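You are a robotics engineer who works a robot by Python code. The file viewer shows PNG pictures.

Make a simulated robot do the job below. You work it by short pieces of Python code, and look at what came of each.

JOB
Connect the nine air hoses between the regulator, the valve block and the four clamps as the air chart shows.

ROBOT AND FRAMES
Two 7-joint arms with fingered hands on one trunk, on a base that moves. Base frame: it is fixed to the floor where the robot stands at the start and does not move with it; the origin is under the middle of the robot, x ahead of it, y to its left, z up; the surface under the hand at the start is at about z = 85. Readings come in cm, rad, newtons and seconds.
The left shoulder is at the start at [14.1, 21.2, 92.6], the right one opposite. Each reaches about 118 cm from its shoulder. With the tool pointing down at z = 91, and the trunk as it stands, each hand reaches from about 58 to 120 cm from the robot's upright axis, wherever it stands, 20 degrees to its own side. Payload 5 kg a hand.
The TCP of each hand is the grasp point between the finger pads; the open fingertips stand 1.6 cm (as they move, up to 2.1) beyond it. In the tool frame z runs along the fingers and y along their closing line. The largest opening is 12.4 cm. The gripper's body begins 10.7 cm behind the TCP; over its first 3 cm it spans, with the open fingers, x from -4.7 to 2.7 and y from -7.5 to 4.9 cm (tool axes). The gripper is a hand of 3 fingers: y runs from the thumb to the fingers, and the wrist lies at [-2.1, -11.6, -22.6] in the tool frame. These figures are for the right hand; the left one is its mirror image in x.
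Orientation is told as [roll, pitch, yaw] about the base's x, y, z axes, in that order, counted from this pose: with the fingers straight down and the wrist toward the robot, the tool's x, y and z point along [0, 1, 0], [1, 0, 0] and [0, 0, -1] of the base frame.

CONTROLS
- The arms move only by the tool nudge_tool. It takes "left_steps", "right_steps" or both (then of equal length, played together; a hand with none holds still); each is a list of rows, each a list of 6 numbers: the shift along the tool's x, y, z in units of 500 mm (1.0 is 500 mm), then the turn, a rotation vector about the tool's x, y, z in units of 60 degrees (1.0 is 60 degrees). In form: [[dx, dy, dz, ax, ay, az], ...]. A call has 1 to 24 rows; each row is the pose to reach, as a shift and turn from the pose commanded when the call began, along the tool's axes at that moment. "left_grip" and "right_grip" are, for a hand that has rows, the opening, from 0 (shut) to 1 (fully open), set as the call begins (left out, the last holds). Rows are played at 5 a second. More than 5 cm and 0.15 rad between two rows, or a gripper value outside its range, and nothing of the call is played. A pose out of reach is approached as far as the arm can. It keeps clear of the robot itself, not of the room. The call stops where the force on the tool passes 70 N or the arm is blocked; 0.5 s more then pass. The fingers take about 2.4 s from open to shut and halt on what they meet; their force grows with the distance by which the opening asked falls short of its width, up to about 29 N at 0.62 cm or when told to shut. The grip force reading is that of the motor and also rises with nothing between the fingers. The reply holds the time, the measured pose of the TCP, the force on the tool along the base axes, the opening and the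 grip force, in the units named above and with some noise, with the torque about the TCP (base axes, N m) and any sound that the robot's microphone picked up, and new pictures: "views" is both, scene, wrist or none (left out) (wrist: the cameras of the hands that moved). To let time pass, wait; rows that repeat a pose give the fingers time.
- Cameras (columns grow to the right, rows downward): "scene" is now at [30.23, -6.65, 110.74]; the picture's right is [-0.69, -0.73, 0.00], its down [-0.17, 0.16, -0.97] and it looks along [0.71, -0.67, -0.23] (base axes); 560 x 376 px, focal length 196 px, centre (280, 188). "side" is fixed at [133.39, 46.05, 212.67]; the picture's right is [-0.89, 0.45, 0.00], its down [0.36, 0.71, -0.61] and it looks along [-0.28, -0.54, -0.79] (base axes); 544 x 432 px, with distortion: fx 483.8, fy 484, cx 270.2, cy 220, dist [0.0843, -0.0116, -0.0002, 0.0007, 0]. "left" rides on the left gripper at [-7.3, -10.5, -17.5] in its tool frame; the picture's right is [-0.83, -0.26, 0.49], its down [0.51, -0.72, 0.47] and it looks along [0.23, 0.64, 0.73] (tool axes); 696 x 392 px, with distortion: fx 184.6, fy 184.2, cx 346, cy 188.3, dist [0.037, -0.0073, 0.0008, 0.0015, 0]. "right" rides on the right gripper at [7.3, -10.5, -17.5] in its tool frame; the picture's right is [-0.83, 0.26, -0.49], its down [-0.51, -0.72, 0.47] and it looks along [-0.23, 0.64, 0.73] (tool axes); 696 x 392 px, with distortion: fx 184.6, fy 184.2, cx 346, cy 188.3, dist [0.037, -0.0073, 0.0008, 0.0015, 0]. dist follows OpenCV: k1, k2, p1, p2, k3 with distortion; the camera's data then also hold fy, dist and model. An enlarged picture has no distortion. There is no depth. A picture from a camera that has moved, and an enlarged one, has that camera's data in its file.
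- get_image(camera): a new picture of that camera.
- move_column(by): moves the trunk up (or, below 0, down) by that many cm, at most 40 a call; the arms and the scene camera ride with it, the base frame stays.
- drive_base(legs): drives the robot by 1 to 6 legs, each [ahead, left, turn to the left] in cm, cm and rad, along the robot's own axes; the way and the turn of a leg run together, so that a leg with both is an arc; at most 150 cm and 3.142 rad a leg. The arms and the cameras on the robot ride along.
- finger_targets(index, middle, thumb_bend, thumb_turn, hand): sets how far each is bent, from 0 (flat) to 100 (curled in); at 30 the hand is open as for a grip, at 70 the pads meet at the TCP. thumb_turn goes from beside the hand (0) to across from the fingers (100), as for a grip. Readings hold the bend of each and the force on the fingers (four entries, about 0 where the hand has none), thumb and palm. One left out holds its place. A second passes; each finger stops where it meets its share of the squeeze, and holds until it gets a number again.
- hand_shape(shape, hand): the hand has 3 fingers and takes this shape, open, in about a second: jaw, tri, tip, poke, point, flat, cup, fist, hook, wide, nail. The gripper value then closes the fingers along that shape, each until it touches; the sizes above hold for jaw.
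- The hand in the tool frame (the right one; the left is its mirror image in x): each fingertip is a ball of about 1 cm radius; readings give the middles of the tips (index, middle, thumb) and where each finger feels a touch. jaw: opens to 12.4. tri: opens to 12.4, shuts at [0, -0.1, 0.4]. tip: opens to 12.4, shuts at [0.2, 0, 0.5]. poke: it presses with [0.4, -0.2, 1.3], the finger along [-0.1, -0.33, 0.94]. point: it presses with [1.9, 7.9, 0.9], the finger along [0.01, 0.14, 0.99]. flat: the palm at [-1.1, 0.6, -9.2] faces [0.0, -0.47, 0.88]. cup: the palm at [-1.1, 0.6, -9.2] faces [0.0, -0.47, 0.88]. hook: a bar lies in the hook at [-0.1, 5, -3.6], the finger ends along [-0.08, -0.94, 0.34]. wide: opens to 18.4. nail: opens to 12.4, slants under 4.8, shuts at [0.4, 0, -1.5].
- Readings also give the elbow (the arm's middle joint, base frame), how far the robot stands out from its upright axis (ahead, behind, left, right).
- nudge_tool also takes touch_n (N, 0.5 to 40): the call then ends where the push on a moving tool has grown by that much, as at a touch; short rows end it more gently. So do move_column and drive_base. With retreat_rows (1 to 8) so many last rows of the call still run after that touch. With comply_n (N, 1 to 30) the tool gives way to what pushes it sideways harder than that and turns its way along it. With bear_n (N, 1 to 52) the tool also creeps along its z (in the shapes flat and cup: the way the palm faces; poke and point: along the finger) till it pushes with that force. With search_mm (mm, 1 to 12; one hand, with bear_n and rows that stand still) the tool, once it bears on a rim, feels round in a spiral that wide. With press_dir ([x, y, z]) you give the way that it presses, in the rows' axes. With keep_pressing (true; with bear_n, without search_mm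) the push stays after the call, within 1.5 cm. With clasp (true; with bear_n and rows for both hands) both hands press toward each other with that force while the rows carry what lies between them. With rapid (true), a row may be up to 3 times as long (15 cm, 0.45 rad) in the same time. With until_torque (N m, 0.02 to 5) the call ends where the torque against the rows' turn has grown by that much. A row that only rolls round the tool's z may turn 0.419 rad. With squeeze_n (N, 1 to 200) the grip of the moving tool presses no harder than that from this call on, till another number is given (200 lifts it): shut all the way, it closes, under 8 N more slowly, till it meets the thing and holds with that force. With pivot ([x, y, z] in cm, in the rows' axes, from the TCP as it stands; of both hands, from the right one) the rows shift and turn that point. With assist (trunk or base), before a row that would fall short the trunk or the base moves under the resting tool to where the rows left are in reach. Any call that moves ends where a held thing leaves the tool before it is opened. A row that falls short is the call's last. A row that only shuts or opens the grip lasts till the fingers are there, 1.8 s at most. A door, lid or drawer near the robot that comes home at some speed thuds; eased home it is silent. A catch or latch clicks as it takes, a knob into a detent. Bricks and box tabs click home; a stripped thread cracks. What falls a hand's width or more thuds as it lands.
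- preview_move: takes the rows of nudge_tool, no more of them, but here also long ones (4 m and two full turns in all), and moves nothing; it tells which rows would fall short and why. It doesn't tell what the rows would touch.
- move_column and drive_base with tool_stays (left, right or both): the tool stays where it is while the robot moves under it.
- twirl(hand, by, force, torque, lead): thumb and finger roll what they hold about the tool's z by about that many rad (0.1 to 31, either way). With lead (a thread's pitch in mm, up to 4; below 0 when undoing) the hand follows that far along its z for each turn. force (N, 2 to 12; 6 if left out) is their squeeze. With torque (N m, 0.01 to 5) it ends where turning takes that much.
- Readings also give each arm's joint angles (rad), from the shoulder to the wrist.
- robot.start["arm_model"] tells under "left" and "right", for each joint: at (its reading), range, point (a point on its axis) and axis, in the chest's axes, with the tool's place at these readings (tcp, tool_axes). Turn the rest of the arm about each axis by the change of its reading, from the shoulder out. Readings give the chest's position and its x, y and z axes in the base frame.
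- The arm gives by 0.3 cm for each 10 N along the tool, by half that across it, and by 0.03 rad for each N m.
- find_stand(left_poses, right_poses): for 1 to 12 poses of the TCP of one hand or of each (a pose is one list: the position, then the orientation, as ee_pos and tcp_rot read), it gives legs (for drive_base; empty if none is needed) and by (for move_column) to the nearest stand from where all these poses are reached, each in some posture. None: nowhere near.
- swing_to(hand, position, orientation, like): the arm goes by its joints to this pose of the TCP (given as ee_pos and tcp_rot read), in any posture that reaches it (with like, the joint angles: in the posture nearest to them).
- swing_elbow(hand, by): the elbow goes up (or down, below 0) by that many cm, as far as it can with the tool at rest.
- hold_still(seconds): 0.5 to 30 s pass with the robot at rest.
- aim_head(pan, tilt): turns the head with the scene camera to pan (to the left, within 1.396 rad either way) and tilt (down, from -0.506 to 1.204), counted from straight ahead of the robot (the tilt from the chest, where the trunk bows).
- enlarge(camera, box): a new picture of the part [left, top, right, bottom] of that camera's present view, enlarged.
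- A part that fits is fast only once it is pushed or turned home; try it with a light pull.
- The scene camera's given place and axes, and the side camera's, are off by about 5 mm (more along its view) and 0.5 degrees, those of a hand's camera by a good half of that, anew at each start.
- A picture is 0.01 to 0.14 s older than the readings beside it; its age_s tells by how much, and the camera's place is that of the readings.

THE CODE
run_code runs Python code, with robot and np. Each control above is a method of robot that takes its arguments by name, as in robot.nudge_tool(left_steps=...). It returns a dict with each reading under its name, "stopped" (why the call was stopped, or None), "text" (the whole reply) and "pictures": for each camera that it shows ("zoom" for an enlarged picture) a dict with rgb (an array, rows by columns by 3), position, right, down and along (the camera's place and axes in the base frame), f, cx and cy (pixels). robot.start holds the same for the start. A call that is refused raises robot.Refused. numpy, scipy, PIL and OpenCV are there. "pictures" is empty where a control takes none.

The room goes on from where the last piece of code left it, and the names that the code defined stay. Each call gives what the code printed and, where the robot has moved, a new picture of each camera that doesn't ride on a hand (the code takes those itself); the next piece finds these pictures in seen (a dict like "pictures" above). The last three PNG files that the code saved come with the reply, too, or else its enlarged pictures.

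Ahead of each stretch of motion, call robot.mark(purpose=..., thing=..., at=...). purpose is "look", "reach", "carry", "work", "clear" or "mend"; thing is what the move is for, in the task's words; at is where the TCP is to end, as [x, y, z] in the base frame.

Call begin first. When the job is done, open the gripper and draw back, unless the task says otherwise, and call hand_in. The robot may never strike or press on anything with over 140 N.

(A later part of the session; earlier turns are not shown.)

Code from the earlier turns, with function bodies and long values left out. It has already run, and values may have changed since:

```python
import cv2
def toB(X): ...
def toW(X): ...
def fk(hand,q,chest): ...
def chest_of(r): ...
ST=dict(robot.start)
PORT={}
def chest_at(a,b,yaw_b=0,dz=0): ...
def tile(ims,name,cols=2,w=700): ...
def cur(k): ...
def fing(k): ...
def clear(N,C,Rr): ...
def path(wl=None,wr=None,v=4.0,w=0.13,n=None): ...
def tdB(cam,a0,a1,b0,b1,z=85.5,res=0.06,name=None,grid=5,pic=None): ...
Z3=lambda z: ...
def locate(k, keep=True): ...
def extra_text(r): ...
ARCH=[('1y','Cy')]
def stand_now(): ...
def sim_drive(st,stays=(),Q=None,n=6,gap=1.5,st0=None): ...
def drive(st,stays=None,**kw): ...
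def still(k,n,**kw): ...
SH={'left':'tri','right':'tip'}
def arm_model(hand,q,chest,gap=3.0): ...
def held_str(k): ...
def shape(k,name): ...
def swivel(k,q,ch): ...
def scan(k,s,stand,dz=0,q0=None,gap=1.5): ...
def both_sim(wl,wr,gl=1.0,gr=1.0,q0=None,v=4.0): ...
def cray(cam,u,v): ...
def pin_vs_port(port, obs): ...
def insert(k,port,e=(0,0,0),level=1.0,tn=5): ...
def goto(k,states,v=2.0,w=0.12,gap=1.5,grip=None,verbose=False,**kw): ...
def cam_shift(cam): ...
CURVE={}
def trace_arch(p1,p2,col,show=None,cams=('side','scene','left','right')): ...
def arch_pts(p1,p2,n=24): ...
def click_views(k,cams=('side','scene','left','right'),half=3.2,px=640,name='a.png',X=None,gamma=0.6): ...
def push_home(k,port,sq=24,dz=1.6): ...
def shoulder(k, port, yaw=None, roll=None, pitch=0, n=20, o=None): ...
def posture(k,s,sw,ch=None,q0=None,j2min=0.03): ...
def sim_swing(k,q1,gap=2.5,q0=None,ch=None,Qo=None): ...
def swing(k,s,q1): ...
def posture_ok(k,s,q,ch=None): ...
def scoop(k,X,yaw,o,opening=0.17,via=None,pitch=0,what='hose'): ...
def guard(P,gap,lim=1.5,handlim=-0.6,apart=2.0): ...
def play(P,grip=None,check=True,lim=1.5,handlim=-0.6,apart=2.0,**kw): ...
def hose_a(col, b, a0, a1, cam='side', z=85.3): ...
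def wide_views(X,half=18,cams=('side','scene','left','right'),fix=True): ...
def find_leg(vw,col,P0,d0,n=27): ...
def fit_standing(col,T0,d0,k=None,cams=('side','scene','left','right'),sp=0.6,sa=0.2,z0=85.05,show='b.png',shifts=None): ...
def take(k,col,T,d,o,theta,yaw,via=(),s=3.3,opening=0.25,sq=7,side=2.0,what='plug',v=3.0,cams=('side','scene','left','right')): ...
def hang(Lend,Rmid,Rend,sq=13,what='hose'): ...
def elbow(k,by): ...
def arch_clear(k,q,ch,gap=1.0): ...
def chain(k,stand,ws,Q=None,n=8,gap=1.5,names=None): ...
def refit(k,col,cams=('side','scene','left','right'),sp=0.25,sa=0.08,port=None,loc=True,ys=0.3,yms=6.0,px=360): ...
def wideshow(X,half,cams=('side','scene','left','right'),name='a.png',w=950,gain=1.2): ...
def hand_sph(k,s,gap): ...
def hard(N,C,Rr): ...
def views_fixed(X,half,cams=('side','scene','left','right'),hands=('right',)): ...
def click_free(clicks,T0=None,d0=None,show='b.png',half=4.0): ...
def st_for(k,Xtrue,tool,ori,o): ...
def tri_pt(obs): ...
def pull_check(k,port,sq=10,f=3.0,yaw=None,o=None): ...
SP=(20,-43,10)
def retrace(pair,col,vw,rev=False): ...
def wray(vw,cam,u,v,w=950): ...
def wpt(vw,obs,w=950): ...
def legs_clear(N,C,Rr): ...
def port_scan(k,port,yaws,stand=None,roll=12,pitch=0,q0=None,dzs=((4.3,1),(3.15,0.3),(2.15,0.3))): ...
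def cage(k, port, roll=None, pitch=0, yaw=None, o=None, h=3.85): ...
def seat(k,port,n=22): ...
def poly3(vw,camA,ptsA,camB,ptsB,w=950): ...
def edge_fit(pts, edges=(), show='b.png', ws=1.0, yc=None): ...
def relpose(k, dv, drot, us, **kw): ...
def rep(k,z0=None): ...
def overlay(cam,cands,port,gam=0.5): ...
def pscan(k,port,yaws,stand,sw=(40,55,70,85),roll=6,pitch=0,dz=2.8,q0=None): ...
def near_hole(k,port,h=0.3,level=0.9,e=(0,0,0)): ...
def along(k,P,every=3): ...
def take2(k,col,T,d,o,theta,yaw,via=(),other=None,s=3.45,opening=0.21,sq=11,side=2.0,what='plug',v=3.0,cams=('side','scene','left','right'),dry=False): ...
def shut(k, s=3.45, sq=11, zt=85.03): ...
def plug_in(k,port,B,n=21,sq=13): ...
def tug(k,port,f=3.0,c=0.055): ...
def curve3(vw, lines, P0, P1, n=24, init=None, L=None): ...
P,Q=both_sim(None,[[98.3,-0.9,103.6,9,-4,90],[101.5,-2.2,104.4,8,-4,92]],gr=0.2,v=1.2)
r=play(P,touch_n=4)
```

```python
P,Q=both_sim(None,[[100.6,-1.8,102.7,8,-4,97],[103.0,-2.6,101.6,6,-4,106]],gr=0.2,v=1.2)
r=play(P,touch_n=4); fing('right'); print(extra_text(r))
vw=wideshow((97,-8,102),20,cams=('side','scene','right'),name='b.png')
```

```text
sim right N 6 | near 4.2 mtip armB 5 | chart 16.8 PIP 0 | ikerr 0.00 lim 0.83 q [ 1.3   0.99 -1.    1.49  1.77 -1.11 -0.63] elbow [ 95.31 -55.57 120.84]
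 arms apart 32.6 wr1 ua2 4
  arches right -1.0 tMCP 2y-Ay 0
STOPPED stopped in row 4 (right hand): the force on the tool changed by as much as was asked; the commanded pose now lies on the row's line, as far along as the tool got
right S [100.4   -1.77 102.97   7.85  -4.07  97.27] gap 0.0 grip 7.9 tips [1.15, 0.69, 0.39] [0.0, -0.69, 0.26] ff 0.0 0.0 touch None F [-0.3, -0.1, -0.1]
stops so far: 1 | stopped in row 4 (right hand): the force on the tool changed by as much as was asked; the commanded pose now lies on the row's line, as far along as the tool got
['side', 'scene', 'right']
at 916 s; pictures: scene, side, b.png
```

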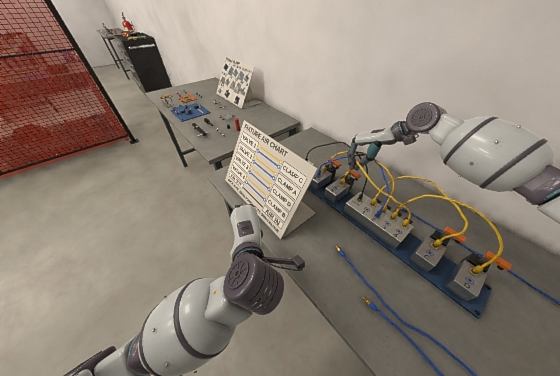

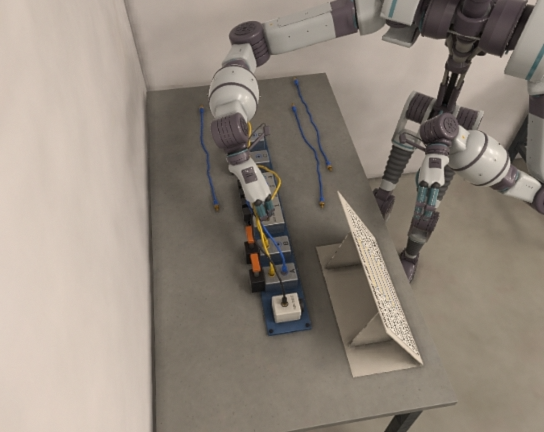

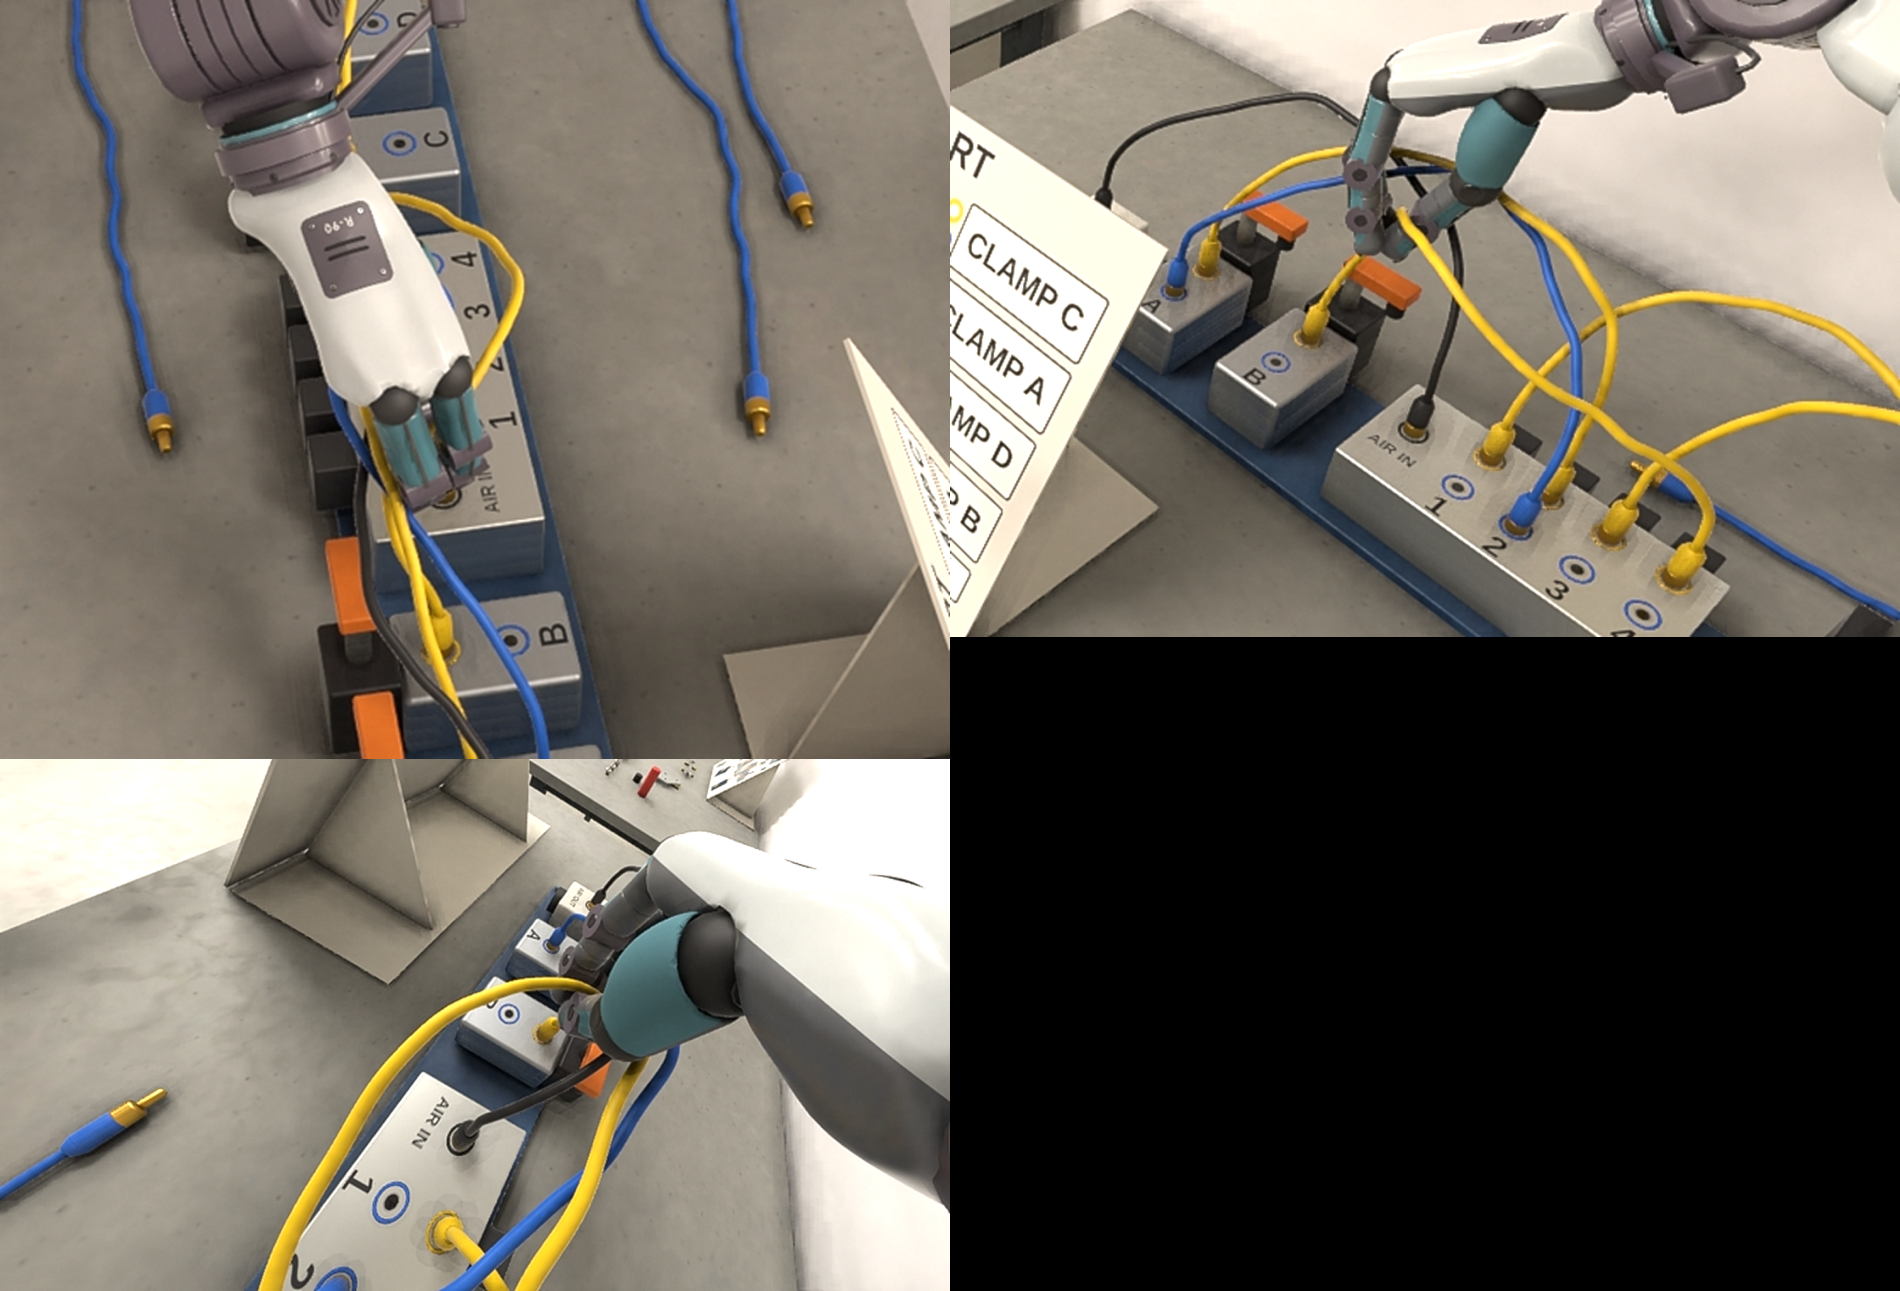

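```python
robot.mark(purpose='clear',thing='yellow hose at clamp B',at=toW([103,-14,119]).tolist())
r=still('right',2,right_grip=0.2,squeeze_n=200)
P,Q=both_sim(None,[[99.8,-1.8,107,7,-4,95],[100,-3.5,114,5,-5,85],[103,-14,119,0,-8,55]],gr=2.5,v=3.0); along('right',P)
r=play(P); fing('right'); print(extra_text(r))
vw=wideshow((97,-8,102),20,cams=('side','scene','right'),name='b.png')
```

```text
> stops so far: 1
 sim right N 10 | near 6.8 mtip armB 0 | chart 17.0 DIP 2 | ikerr 0.00 lim 0.43 q [ 1.43  1.36 -0.97  2.09  1.13 -1.14  0.67] elbow [ 92.97 -70.64 130.73]
 arms apart 33.1 wr1 ua2 0
  arches right -1.0 tip 2b-Ab 2
0 [100  -2 104   8  -4  97] el [ 95 -57 122] sw 75 j4 0.89
3 [100  -3 112   6  -5  89] el [ 96 -59 125] sw 74 j4 0.77
6 [101  -8 117   3  -6  72] el [ 95 -65 128] sw 77 j4 0.57
9 [103 -14 119   0  -8  55] el [ 93 -71 131] sw 80 j4 0.43
right S [103.2  -14.02 118.76   0.23  -8.02  55.68] gap 2.5 grip 0.0 tips [1.22, 2.22, 0.56] [0.0, -2.35, 0.32] ff 0.0 0.0 touch None F [-0.8, -0.2, 0.2]
stops so far: 1
['side', 'scene', 'right']
at 921 s; pictures: scene, side, b.png
```

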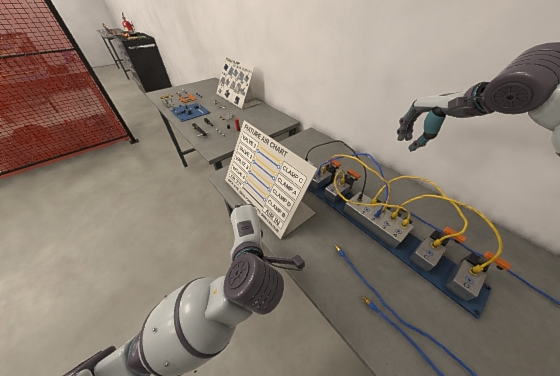

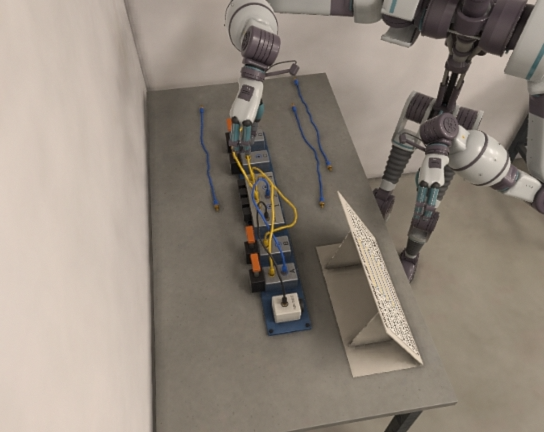

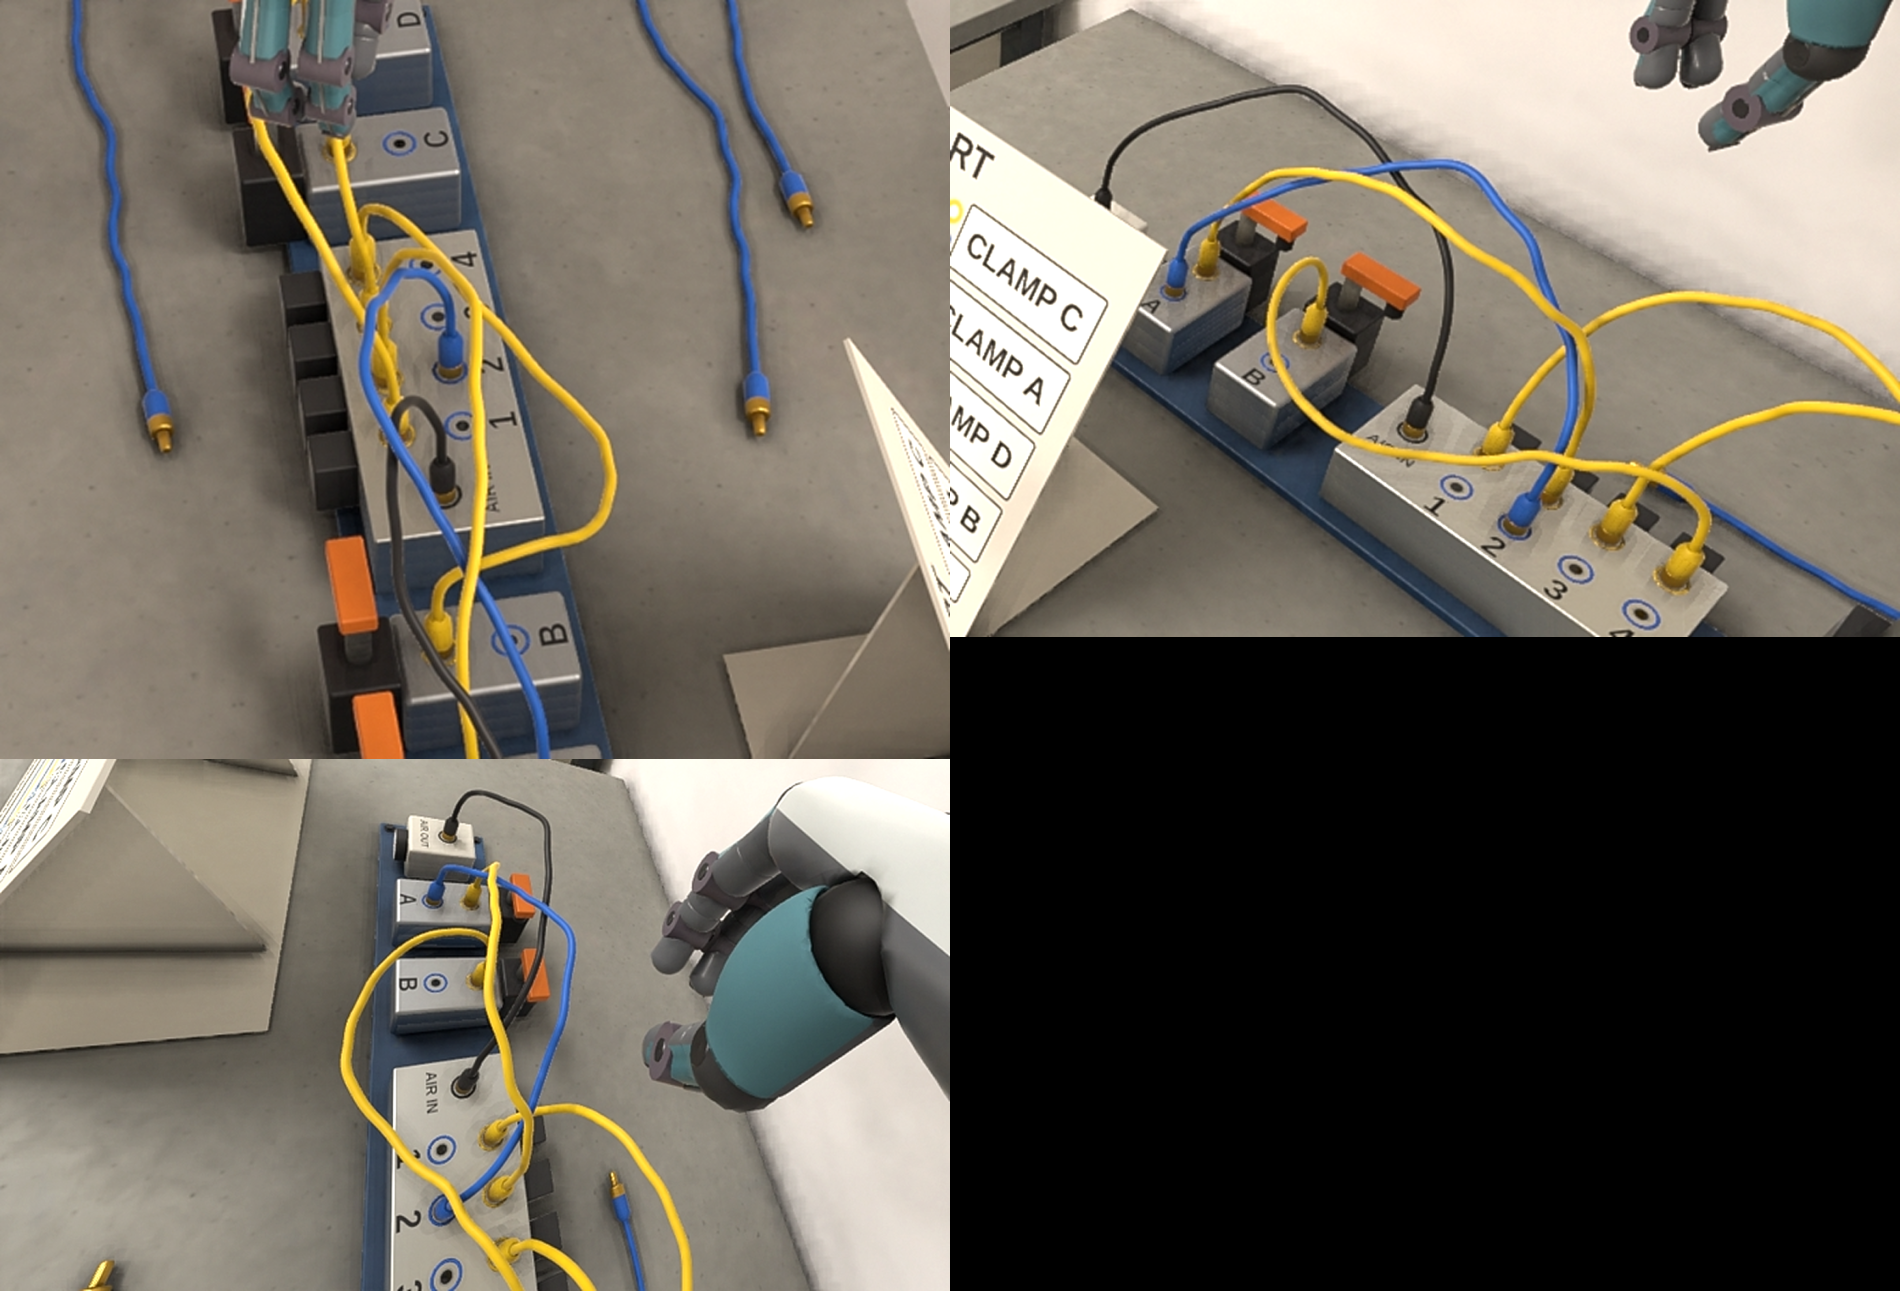

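```python
vw=wide_views((98,-5,101),22,cams=('side','scene','right'))
for pr,c in [(('2b','Ab'),'b'),(('IN','OUT'),'k')]:
    C=retrace(pr,c,vw); print(np.round(C[::5],1).tolist())
Qd=sim_drive(SP,stays=('right',))
print(np.round(Qd['right'],2), swivel('right',Qd['right'],chest_at(*SP)))
tile([np.ascontiguousarray(cv2.resize(np.asarray(z['rgb']),None,fx=1,fy=1)) for c,z in vw][:1],'c.png',cols=1,w=544)
for i,(c,z) in enumerate(vw):
    from PIL import Image
    Image.fromarray(np.asarray(z['rgb'])).resize((2*z['rgb'].shape[1],2*z['rgb'].shape[0]),Image.BICUBIC).save('abc'[i]+'.png')
```

```text
('2b', 'Ab') apex [103.   -5.7 108.5] a range [ 96.6 103.4]
[[96.7, -18.0, 94.4], [97.6, -18.0, 99.2], [99.7, -15.5, 102.8], [101.1, -11.9, 106.0], [102.5, -7.6, 108.1], [103.3, -2.8, 108.1], [101.5, 1.3, 106.0], [99.7, 5.2, 103.4], [98.0, 8.5, 100.1], [97.0, 10.9, 96.0]]
('IN', 'OUT') apex [ 99.9  -1.9 105.4] a range [ 98.6 103.6]
[[98.6, -9.0, 94.4], [99.4, -8.8, 99.2], [100.7, -6.2, 103.1], [99.9, -1.9, 105.4], [100.4, 2.7, 103.9], [102.0, 4.3, 99.5], [103.4, 6.6, 95.4], [103.4, 11.3, 94.1], [102.7, 16.2, 94.3], [99.7, 20.2, 94.2]]
 drive left near 9.1 tip CHART | chart 9.1 tip | lim 0.02 e 0.0 q [ 0.46  0.47 -0.92  2.5  -0.72 -1.79  1.01] el [27 -1 91] S [ 67.1 -24.4 100.2   0.1 -31.6  29.5]
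 drive right near 17.4 el1 wallR | chart 25.5 tip | lim 0.54 e 0.0 q [ 1.64  0.25 -1.1   1.28  1.15 -1.12  0.14] el [ 75 -64 126] S [103.1 -13.9 118.7   0.1  -8.   55.7]
 apart 21.0
[ 1.64  0.25 -1.1   1.28  1.15 -1.12  0.14] 64.16334907962761
at 921 s; pictures: a.png, b.png, c.png
```

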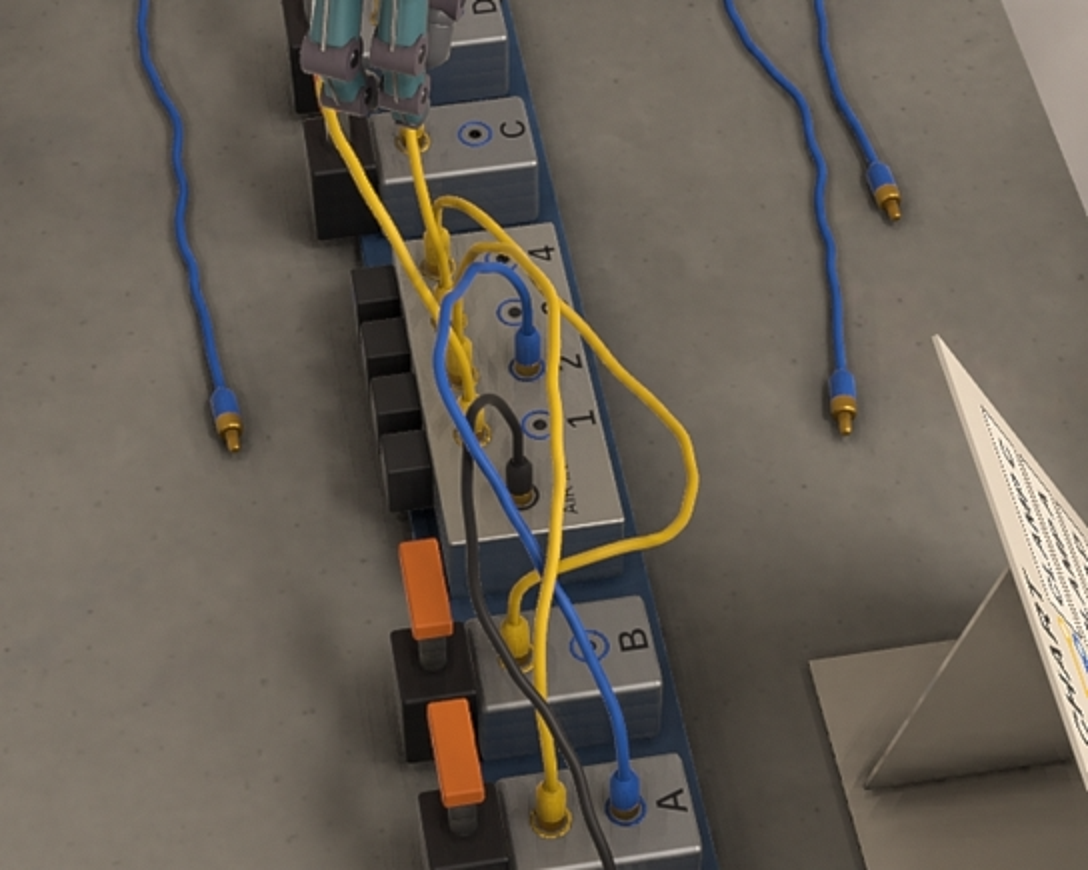

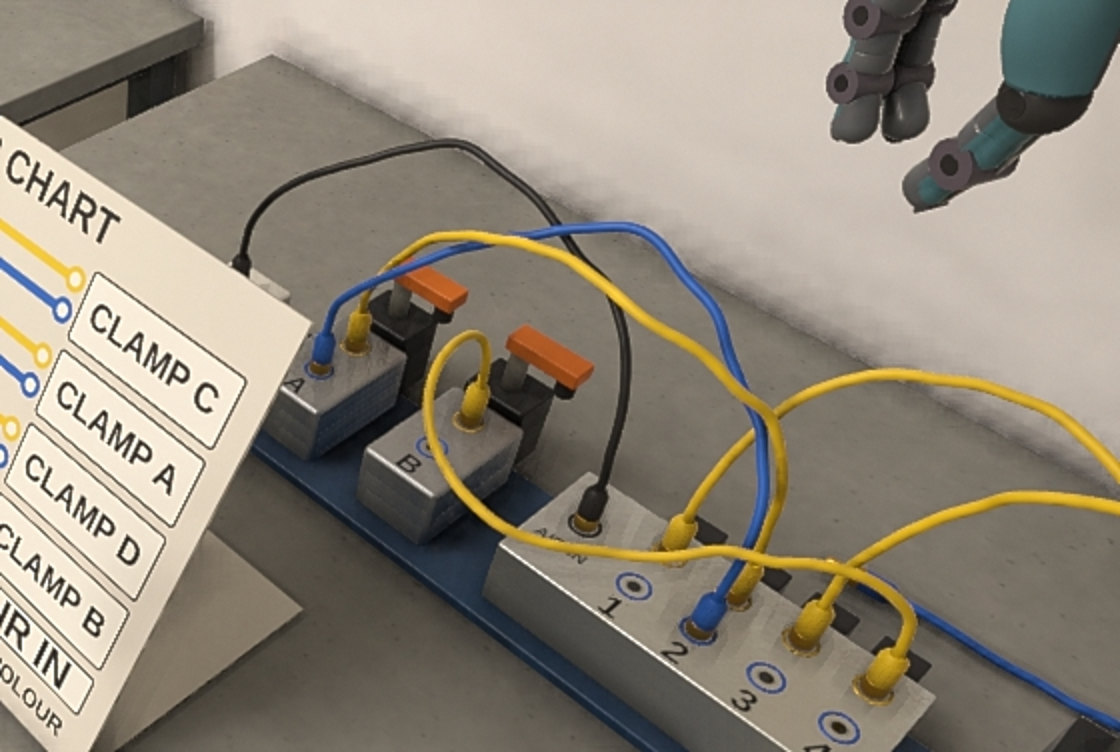

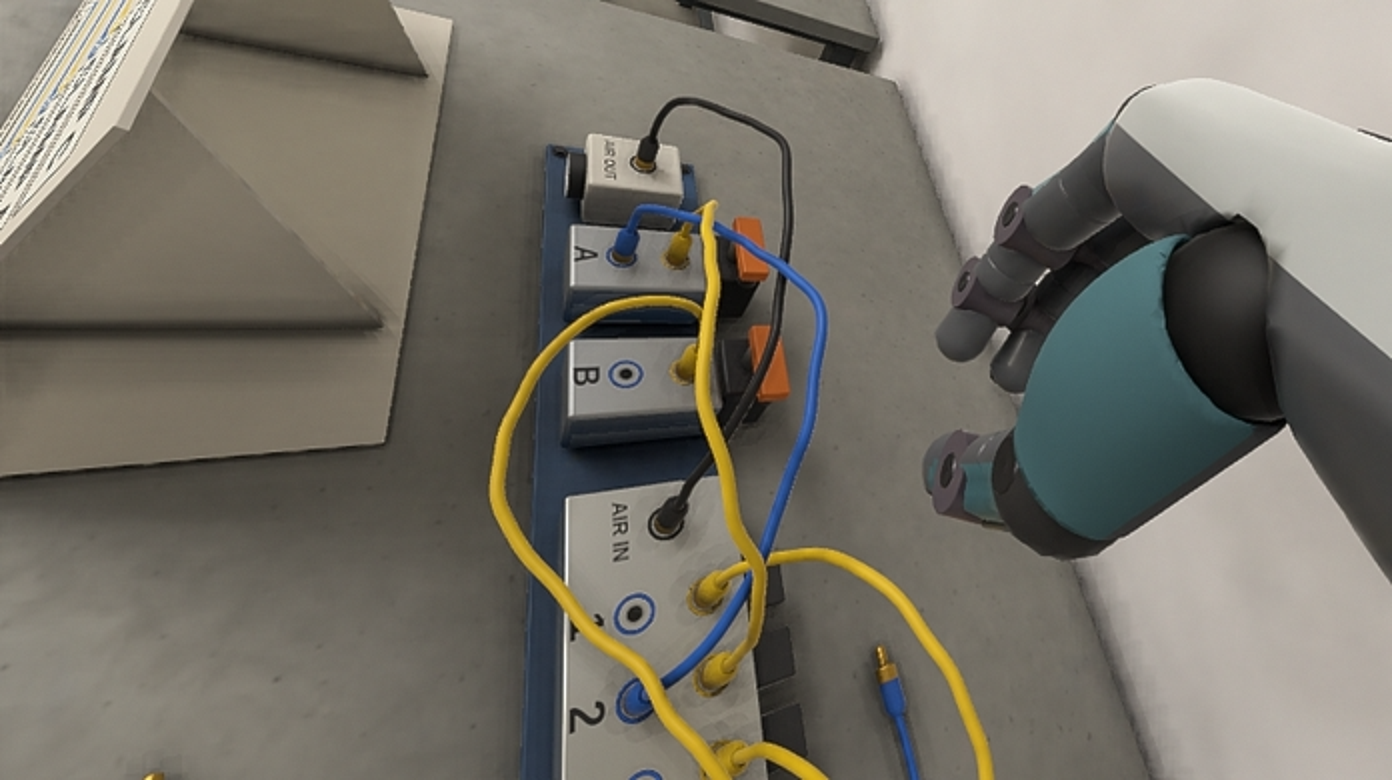

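```python
h=lambda L:[(u/2,v/2) for u,v in L]
top=lambda p:PORT[p]+Z3(3.25)
C=curve3(vw,{'side':h([(437,222),(440,203),(465,207),(505,238),(545,280),(580,322),(615,370),(660,408),(688,445),(692,485),(680,525),(645,543),(590,556),(545,574),(520,587),(514,618)]),
'scene':h([(898,648),(910,618),(895,590),(850,572),(790,562),(725,551),(660,557),(600,551),(540,542),(495,522),(455,480),(432,430),(432,380),(450,345),(474,335),(486,355),(480,385)]),
'right':h([(720,778),(680,730),(640,668),(590,625),(550,580),(515,535),(498,490),(505,430),(540,365),(590,320),(640,302),(690,305)])},top('4y'),top('By'),init=CURVE[('4y','By')],L=46.5)
CURVE[('4y','By')]=C; print(np.round(C[::3],1).tolist())
C=curve3(vw,{'side':h([(462,280),(480,250),(505,247),(535,270),(553,300),(553,380),(556,460),(553,550),(542,630),(541,690),(548,780)]),
'scene':h([(752,565),(770,520),(780,470),(772,420),(740,385),(700,350),(650,322),(600,285),(560,255),(500,240),(445,238),(400,255),(375,282),(362,310)]),
'right':h([(728,660),(752,635),(760,585),(738,530),(724,465),(705,410),(706,340),(712,280),(708,215)])},top('2y'),top('Ay'),init=CURVE[('2y','Ay')],L=46.5)
CURVE[('2y','Ay')]=C; print(np.round(C[::4],1).tolist())
C=curve3(vw,{'side':h([(519,455),(510,418),(488,398),(470,420),(467,480),(474,580),(490,630),(530,688),(570,745),(592,810),(608,868)]),
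'scene':h([(600,488),(617,430),(625,360),(617,300),(585,258),(545,205),(500,168),(458,145),(400,153),(340,163),(285,187),(252,220),(242,255)]),
'right':h([(682,497),(720,450),(755,385),(778,325),(786,240),(787,150),(760,125),(720,108),(685,101),(660,118),(652,140)])},top('IN'),top('OUT'),init=[top('IN'),(101,-5,103.5),(103.5,6,107.5),(100.5,16.4,103.4),top('OUT')],L=46.5)
CURVE[('IN','OUT')]=C; print(np.round(C[::4],1).tolist())
```

```text
cost 22.1 length 46.4
[[100.4, -26.5, 94.4], [100.3, -26.0, 97.3], [99.5, -23.9, 98.9], [97.8, -21.4, 99.1], [96.3, -18.8, 98.8], [94.9, -16.3, 97.8], [93.4, -14.0, 96.7], [91.9, -11.4, 96.2], [90.5, -8.8, 96.2], [90.1, -5.9, 96.8], [90.8, -3.0, 97.5], [92.3, -0.5, 98.1], [94.6, 1.2, 99.1], [97.5, 1.9, 99.4], [100.1, 1.7, 98.2], [100.6, 1.3, 95.4]]
cost 15.5 length 46.7
[[100.5, -18.0, 94.4], [100.0, -18.2, 98.4], [99.7, -17.2, 102.3], [99.0, -14.9, 105.4], [97.9, -11.6, 107.5], [97.2, -7.7, 108.4], [97.8, -3.7, 108.6], [98.4, 0.2, 107.5], [99.1, 3.7, 105.7], [100.0, 6.7, 103.1], [100.7, 9.2, 100.0], [100.8, 10.7, 96.3]]
cost 13.3 length 46.9
[[98.6, -9.0, 94.4], [99.2, -8.9, 98.4], [100.5, -7.3, 101.9], [101.4, -5.1, 105.1], [102.3, -1.4, 106.5], [103.0, 2.5, 107.7], [103.5, 6.5, 108.0], [103.3, 10.4, 107.0], [101.6, 13.7, 105.3], [100.1, 16.7, 103.1], [99.5, 19.3, 100.0], [99.0, 20.8, 96.3]]
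at 921 s; pictures: none, as the robot has not moved
```

```python
robot.mark(purpose='reach',thing='far blue hose',at=toW([114,-53,86.3]).tolist())
r=drive(SP,stays='right')
for b in (-47,-51,-54,-57):
    for yaw in (2,):
        s=np.array([114,b,86.3,0,-1,yaw]); out=scan('right',s,tuple(stand_now()),q0=np.array(ST['right_joint angles']),gap=2)
        for w_ in (30,45,60,75):
            o=out[int(np.argmin([abs(o[0]-w_) for o in out]))]; N,C,Rr=arm_model('right',o[3],chest_of(ST),2); c=clear(N,C,Rr)
            D=min(((np.linalg.norm(C[:,None]-CURVE[pr][None],axis=2).min(1)-Rr-0.3).min(),pr) for pr in ARCH)
            print(b,'sw %.0f lim %.2f'%(o[0],o[2]),c[0],'arch %.1f'%D[0],D[1],'el',np.round(toB(fk('right',o[3],chest_of(ST))[2][3])))
```

```text
t 927.3 stopped None base [7.14, -47.17, -0.111] chest [8.46, -47.27, 134.64] bow 15.5
  left tcpB [ 66.87 -24.28 100.37] F [0.6, 0.2, -0.7] gap 1.85 grip 0.1 elbowB [26.93 -0.9  91.02] q [ 0.47  0.47 -0.92  2.5  -0.73 -1.79  1.01]
  right tcpB [102.99 -13.42 119.13] F [1.2, 0.1, 0.0] gap 2.5 grip 0.2 elbowB [ 75.45 -63.11 127.  ] q [ 1.66  0.26 -1.13  1.28  1.16 -1.12  0.15]
  > stops so far: 1
stand [ 20.66 -43.    10.7 ]
-47 sw 31 lim 0.70 (0.3, 'mtip', 'table') arch -1.4 ('3y', 'Dy') el [ 63. -69. 102.]
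-47 sw 43 lim 0.80 (0.3, 'mtip', 'table') arch -1.4 ('3y', 'Dy') el [ 64. -73. 105.]
-47 sw 61 lim 0.91 (0.3, 'mtip', 'table') arch -1.4 ('3y', 'Dy') el [ 67. -77. 110.]
-47 sw 78 lim 0.98 (0.3, 'mtip', 'table') arch -1.3 ('3y', 'Dy') el [ 69. -79. 116.]
-51 sw 33 lim 0.75 (0.3, 'mtip', 'table') arch -0.4 ('3y', 'Dy') el [ 62. -72. 102.]
-51 sw 45 lim 0.84 (0.3, 'mtip', 'table') arch -0.4 ('3y', 'Dy') el [ 64. -76. 105.]
-51 sw 62 lim 0.93 (0.3, 'mtip', 'table') arch -0.4 ('3y', 'Dy') el [ 66. -80. 110.]
-51 sw 73 lim 0.99 (0.3, 'mtip', 'table') arch -0.4 ('3y', 'Dy') el [ 68. -81. 114.]
-54 sw 28 lim 0.74 (0.3, 'mtip', 'table') arch -0.7 ('3y', 'Dy') el [ 61. -72. 101.]
-54 sw 46 lim 0.86 (0.3, 'mtip', 'table') arch -0.7 ('3y', 'Dy') el [ 63. -78. 105.]
-54 sw 58 lim 0.92 (0.3, 'mtip', 'table') arch -0.7 ('3y', 'Dy') el [ 65. -81. 109.]
-54 sw 74 lim 1.01 (0.3, 'mtip', 'table') arch -0.7 ('3y', 'Dy') el [ 67. -83. 115.]
-57 sw 29 lim 0.77 (0.3, 'mtip', 'table') arch 1.6 ('3y', 'Dy') el [ 61. -74. 101.]
-57 sw 48 lim 0.87 (0.3, 'mtip', 'table') arch 1.6 ('3y', 'Dy') el [ 62. -80. 105.]
-57 sw 59 lim 0.93 (0.3, 'mtip', 'table') arch 1.6 ('3y', 'Dy') el [ 64. -82. 109.]
-57 sw 75 lim 1.04 (0.3, 'mtip', 'table') arch 1.6 ('3y', 'Dy') el [ 66. -85. 115.]
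at 927 s; pictures: scene, side
```

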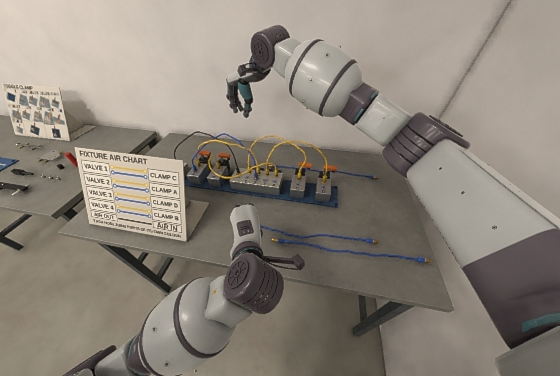

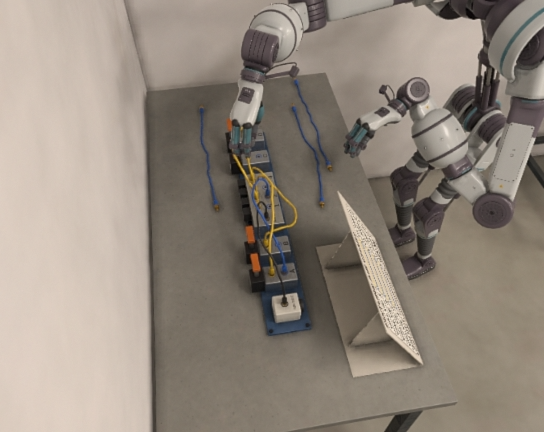

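```python
for b in (-53,-55,-57,-59): hose_a('b',b,108,122)
hose_a('b',-56.5,108,122,cam='scene')
a0,yw=hose_a('b',-56.5,108,122)
ch=chest_of(ST); out=scan('right',cur('right'),tuple(stand_now()),q0=np.array(ST['right_joint angles']),gap=2)
wr=[[109,-35,120,0,-8,30],[116,-54.5,112,0,-4,8],[115,-56.8,98,0,-2,3],[a0+0.1,-56.5,86.3,0,-1,2]]
SH['right']='nail'
for w_ in (64,50,40):
    o=out[int(np.argmin([abs(o[0]-w_) for o in out]))]; print('sw',o[0],toB(fk('right',o[3],ch)[2][3]))
    P,Q=both_sim(None,wr,gr=2,q0={'right':o[3],'left':np.array(ST['left_joint angles'])}); print('   end sw',swivel('right',Q['right'],ch))
SH['right']='tri'
from PIL import Image
Image.fromarray(tdB('side',106,124,-80,-14,z=85.3,res=0.05)).save('a.png')
```

```text
hose at a=115.46 slope -5.8 deg, width 0.50, cols 100%
hose at a=115.56 slope 1.1 deg, width 0.50, cols 100%
hose at a=115.47 slope 4.9 deg, width 0.50, cols 100%
hose at a=115.29 slope 6.5 deg, width 0.50, cols 100%
hose at a=115.40 slope 4.5 deg, width 0.82, cols 88%
hose at a=115.51 slope 4.4 deg, width 0.50, cols 100%
sw 65.49305791594143 [ 75.3  -63.2  127.06]
 sim right N 20 | near 0.7 el1 wallR 14 | chart 27.1 ttip 0 | ikerr 0.00 lim 0.68 q [ 1.29  0.66 -1.18  1.17  0.71 -0.92  0.79] elbow [ 66.95 -82.8  114.47]
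 arms apart 21.6 cam ua1 0
  arches right 1.9 cam 3y-Dy 19
   end sw 74.9681941723206
sw 47.43429335507132 [ 73.73 -59.23 120.66]
 sim right N 20 | near 1.7 imid table 19 | chart 27.1 ttip 0 | ikerr 0.00 lim 0.57 q [ 1.1   0.55 -0.77  1.17  0.53 -1.04  0.59] elbow [ 64.39 -79.53 107.71]
 arms apart 16.5 cam ua1 0
  arches right 1.9 cam 3y-Dy 19
   end sw 54.49130643988402
sw 41.303263059275146 [ 72.98 -57.51 118.84]
 sim right N 20 | near 1.7 imid table 19 | chart 27.1 ttip 0 | ikerr 0.00 lim 0.53 q [ 1.05  0.5  -0.63  1.17  0.46 -1.07  0.52] elbow [ 63.58 -77.8  105.65]
 arms apart 14.7 cam ua1 0
  arches right 1.9 cam 3y-Dy 19
   end sw 47.27767068672492
at 927 s; pictures: a.png
```

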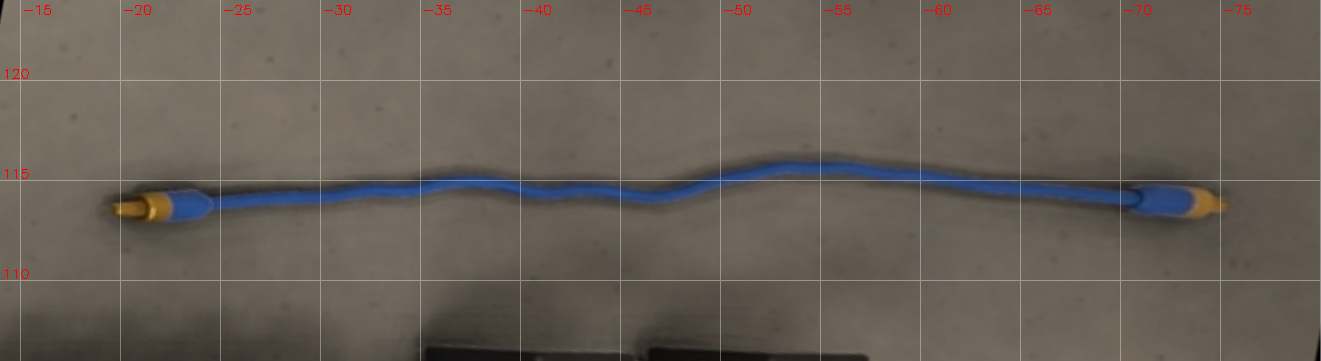

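```python
elbow('right',-9)
shape('right','nail')
wr=[[109,-35,120,0,-8,30],[116,-54,112,0,-4,8],[116,-56.2,98,0,-2,1],[115.65,-56,89.5,0,-1,-1]]
P,Q=both_sim(None,wr,gr=2)
r=play(P,grip={'right':0.15}); fing('right')
pose,dx=locate('right',keep=False)
hose_a('b',-56,108,122,cam='right'); hose_a('b',-56,108,122)
vw=wideshow((115.5,-56,87),7,cams=('side','scene','right'))
```

```text
elbow  [ 1.45  0.1  -0.73  1.28  0.87 -1.35 -0.01] [ 72.78 -57.04 118.51] sw 40
 sim right N 19 | near 3.4 thenar armD 18 | chart 27.0 ttip 0 | ikerr 0.00 lim 0.52 q [ 1.07  0.49 -0.62  1.21  0.42 -1.15  0.57] elbow [ 64.06 -77.48 106.14]
 arms apart 14.5 cam ua1 0
  arches right 2.6 cam 3y-Dy 18
right S [115.72 -55.75  89.29   0.11  -1.26  -1.22] gap 1.81 grip 0.0 tips [0.45, 1.89, -1.47] [0.25, -2.01, -1.65] ff 0.1 0.0 touch None F [0.1, -0.3, -0.5]
right ports [] shift [0. 0. 0.] | vs cmd [ 0.2   0.22 -0.08]
hose at a=115.47 slope 0.6 deg, width 0.60, cols 60%
hose at a=115.54 slope 3.7 deg, width 0.50, cols 100%
['side', 'scene', 'right']
at 934 s; pictures: scene, side, a.png
```

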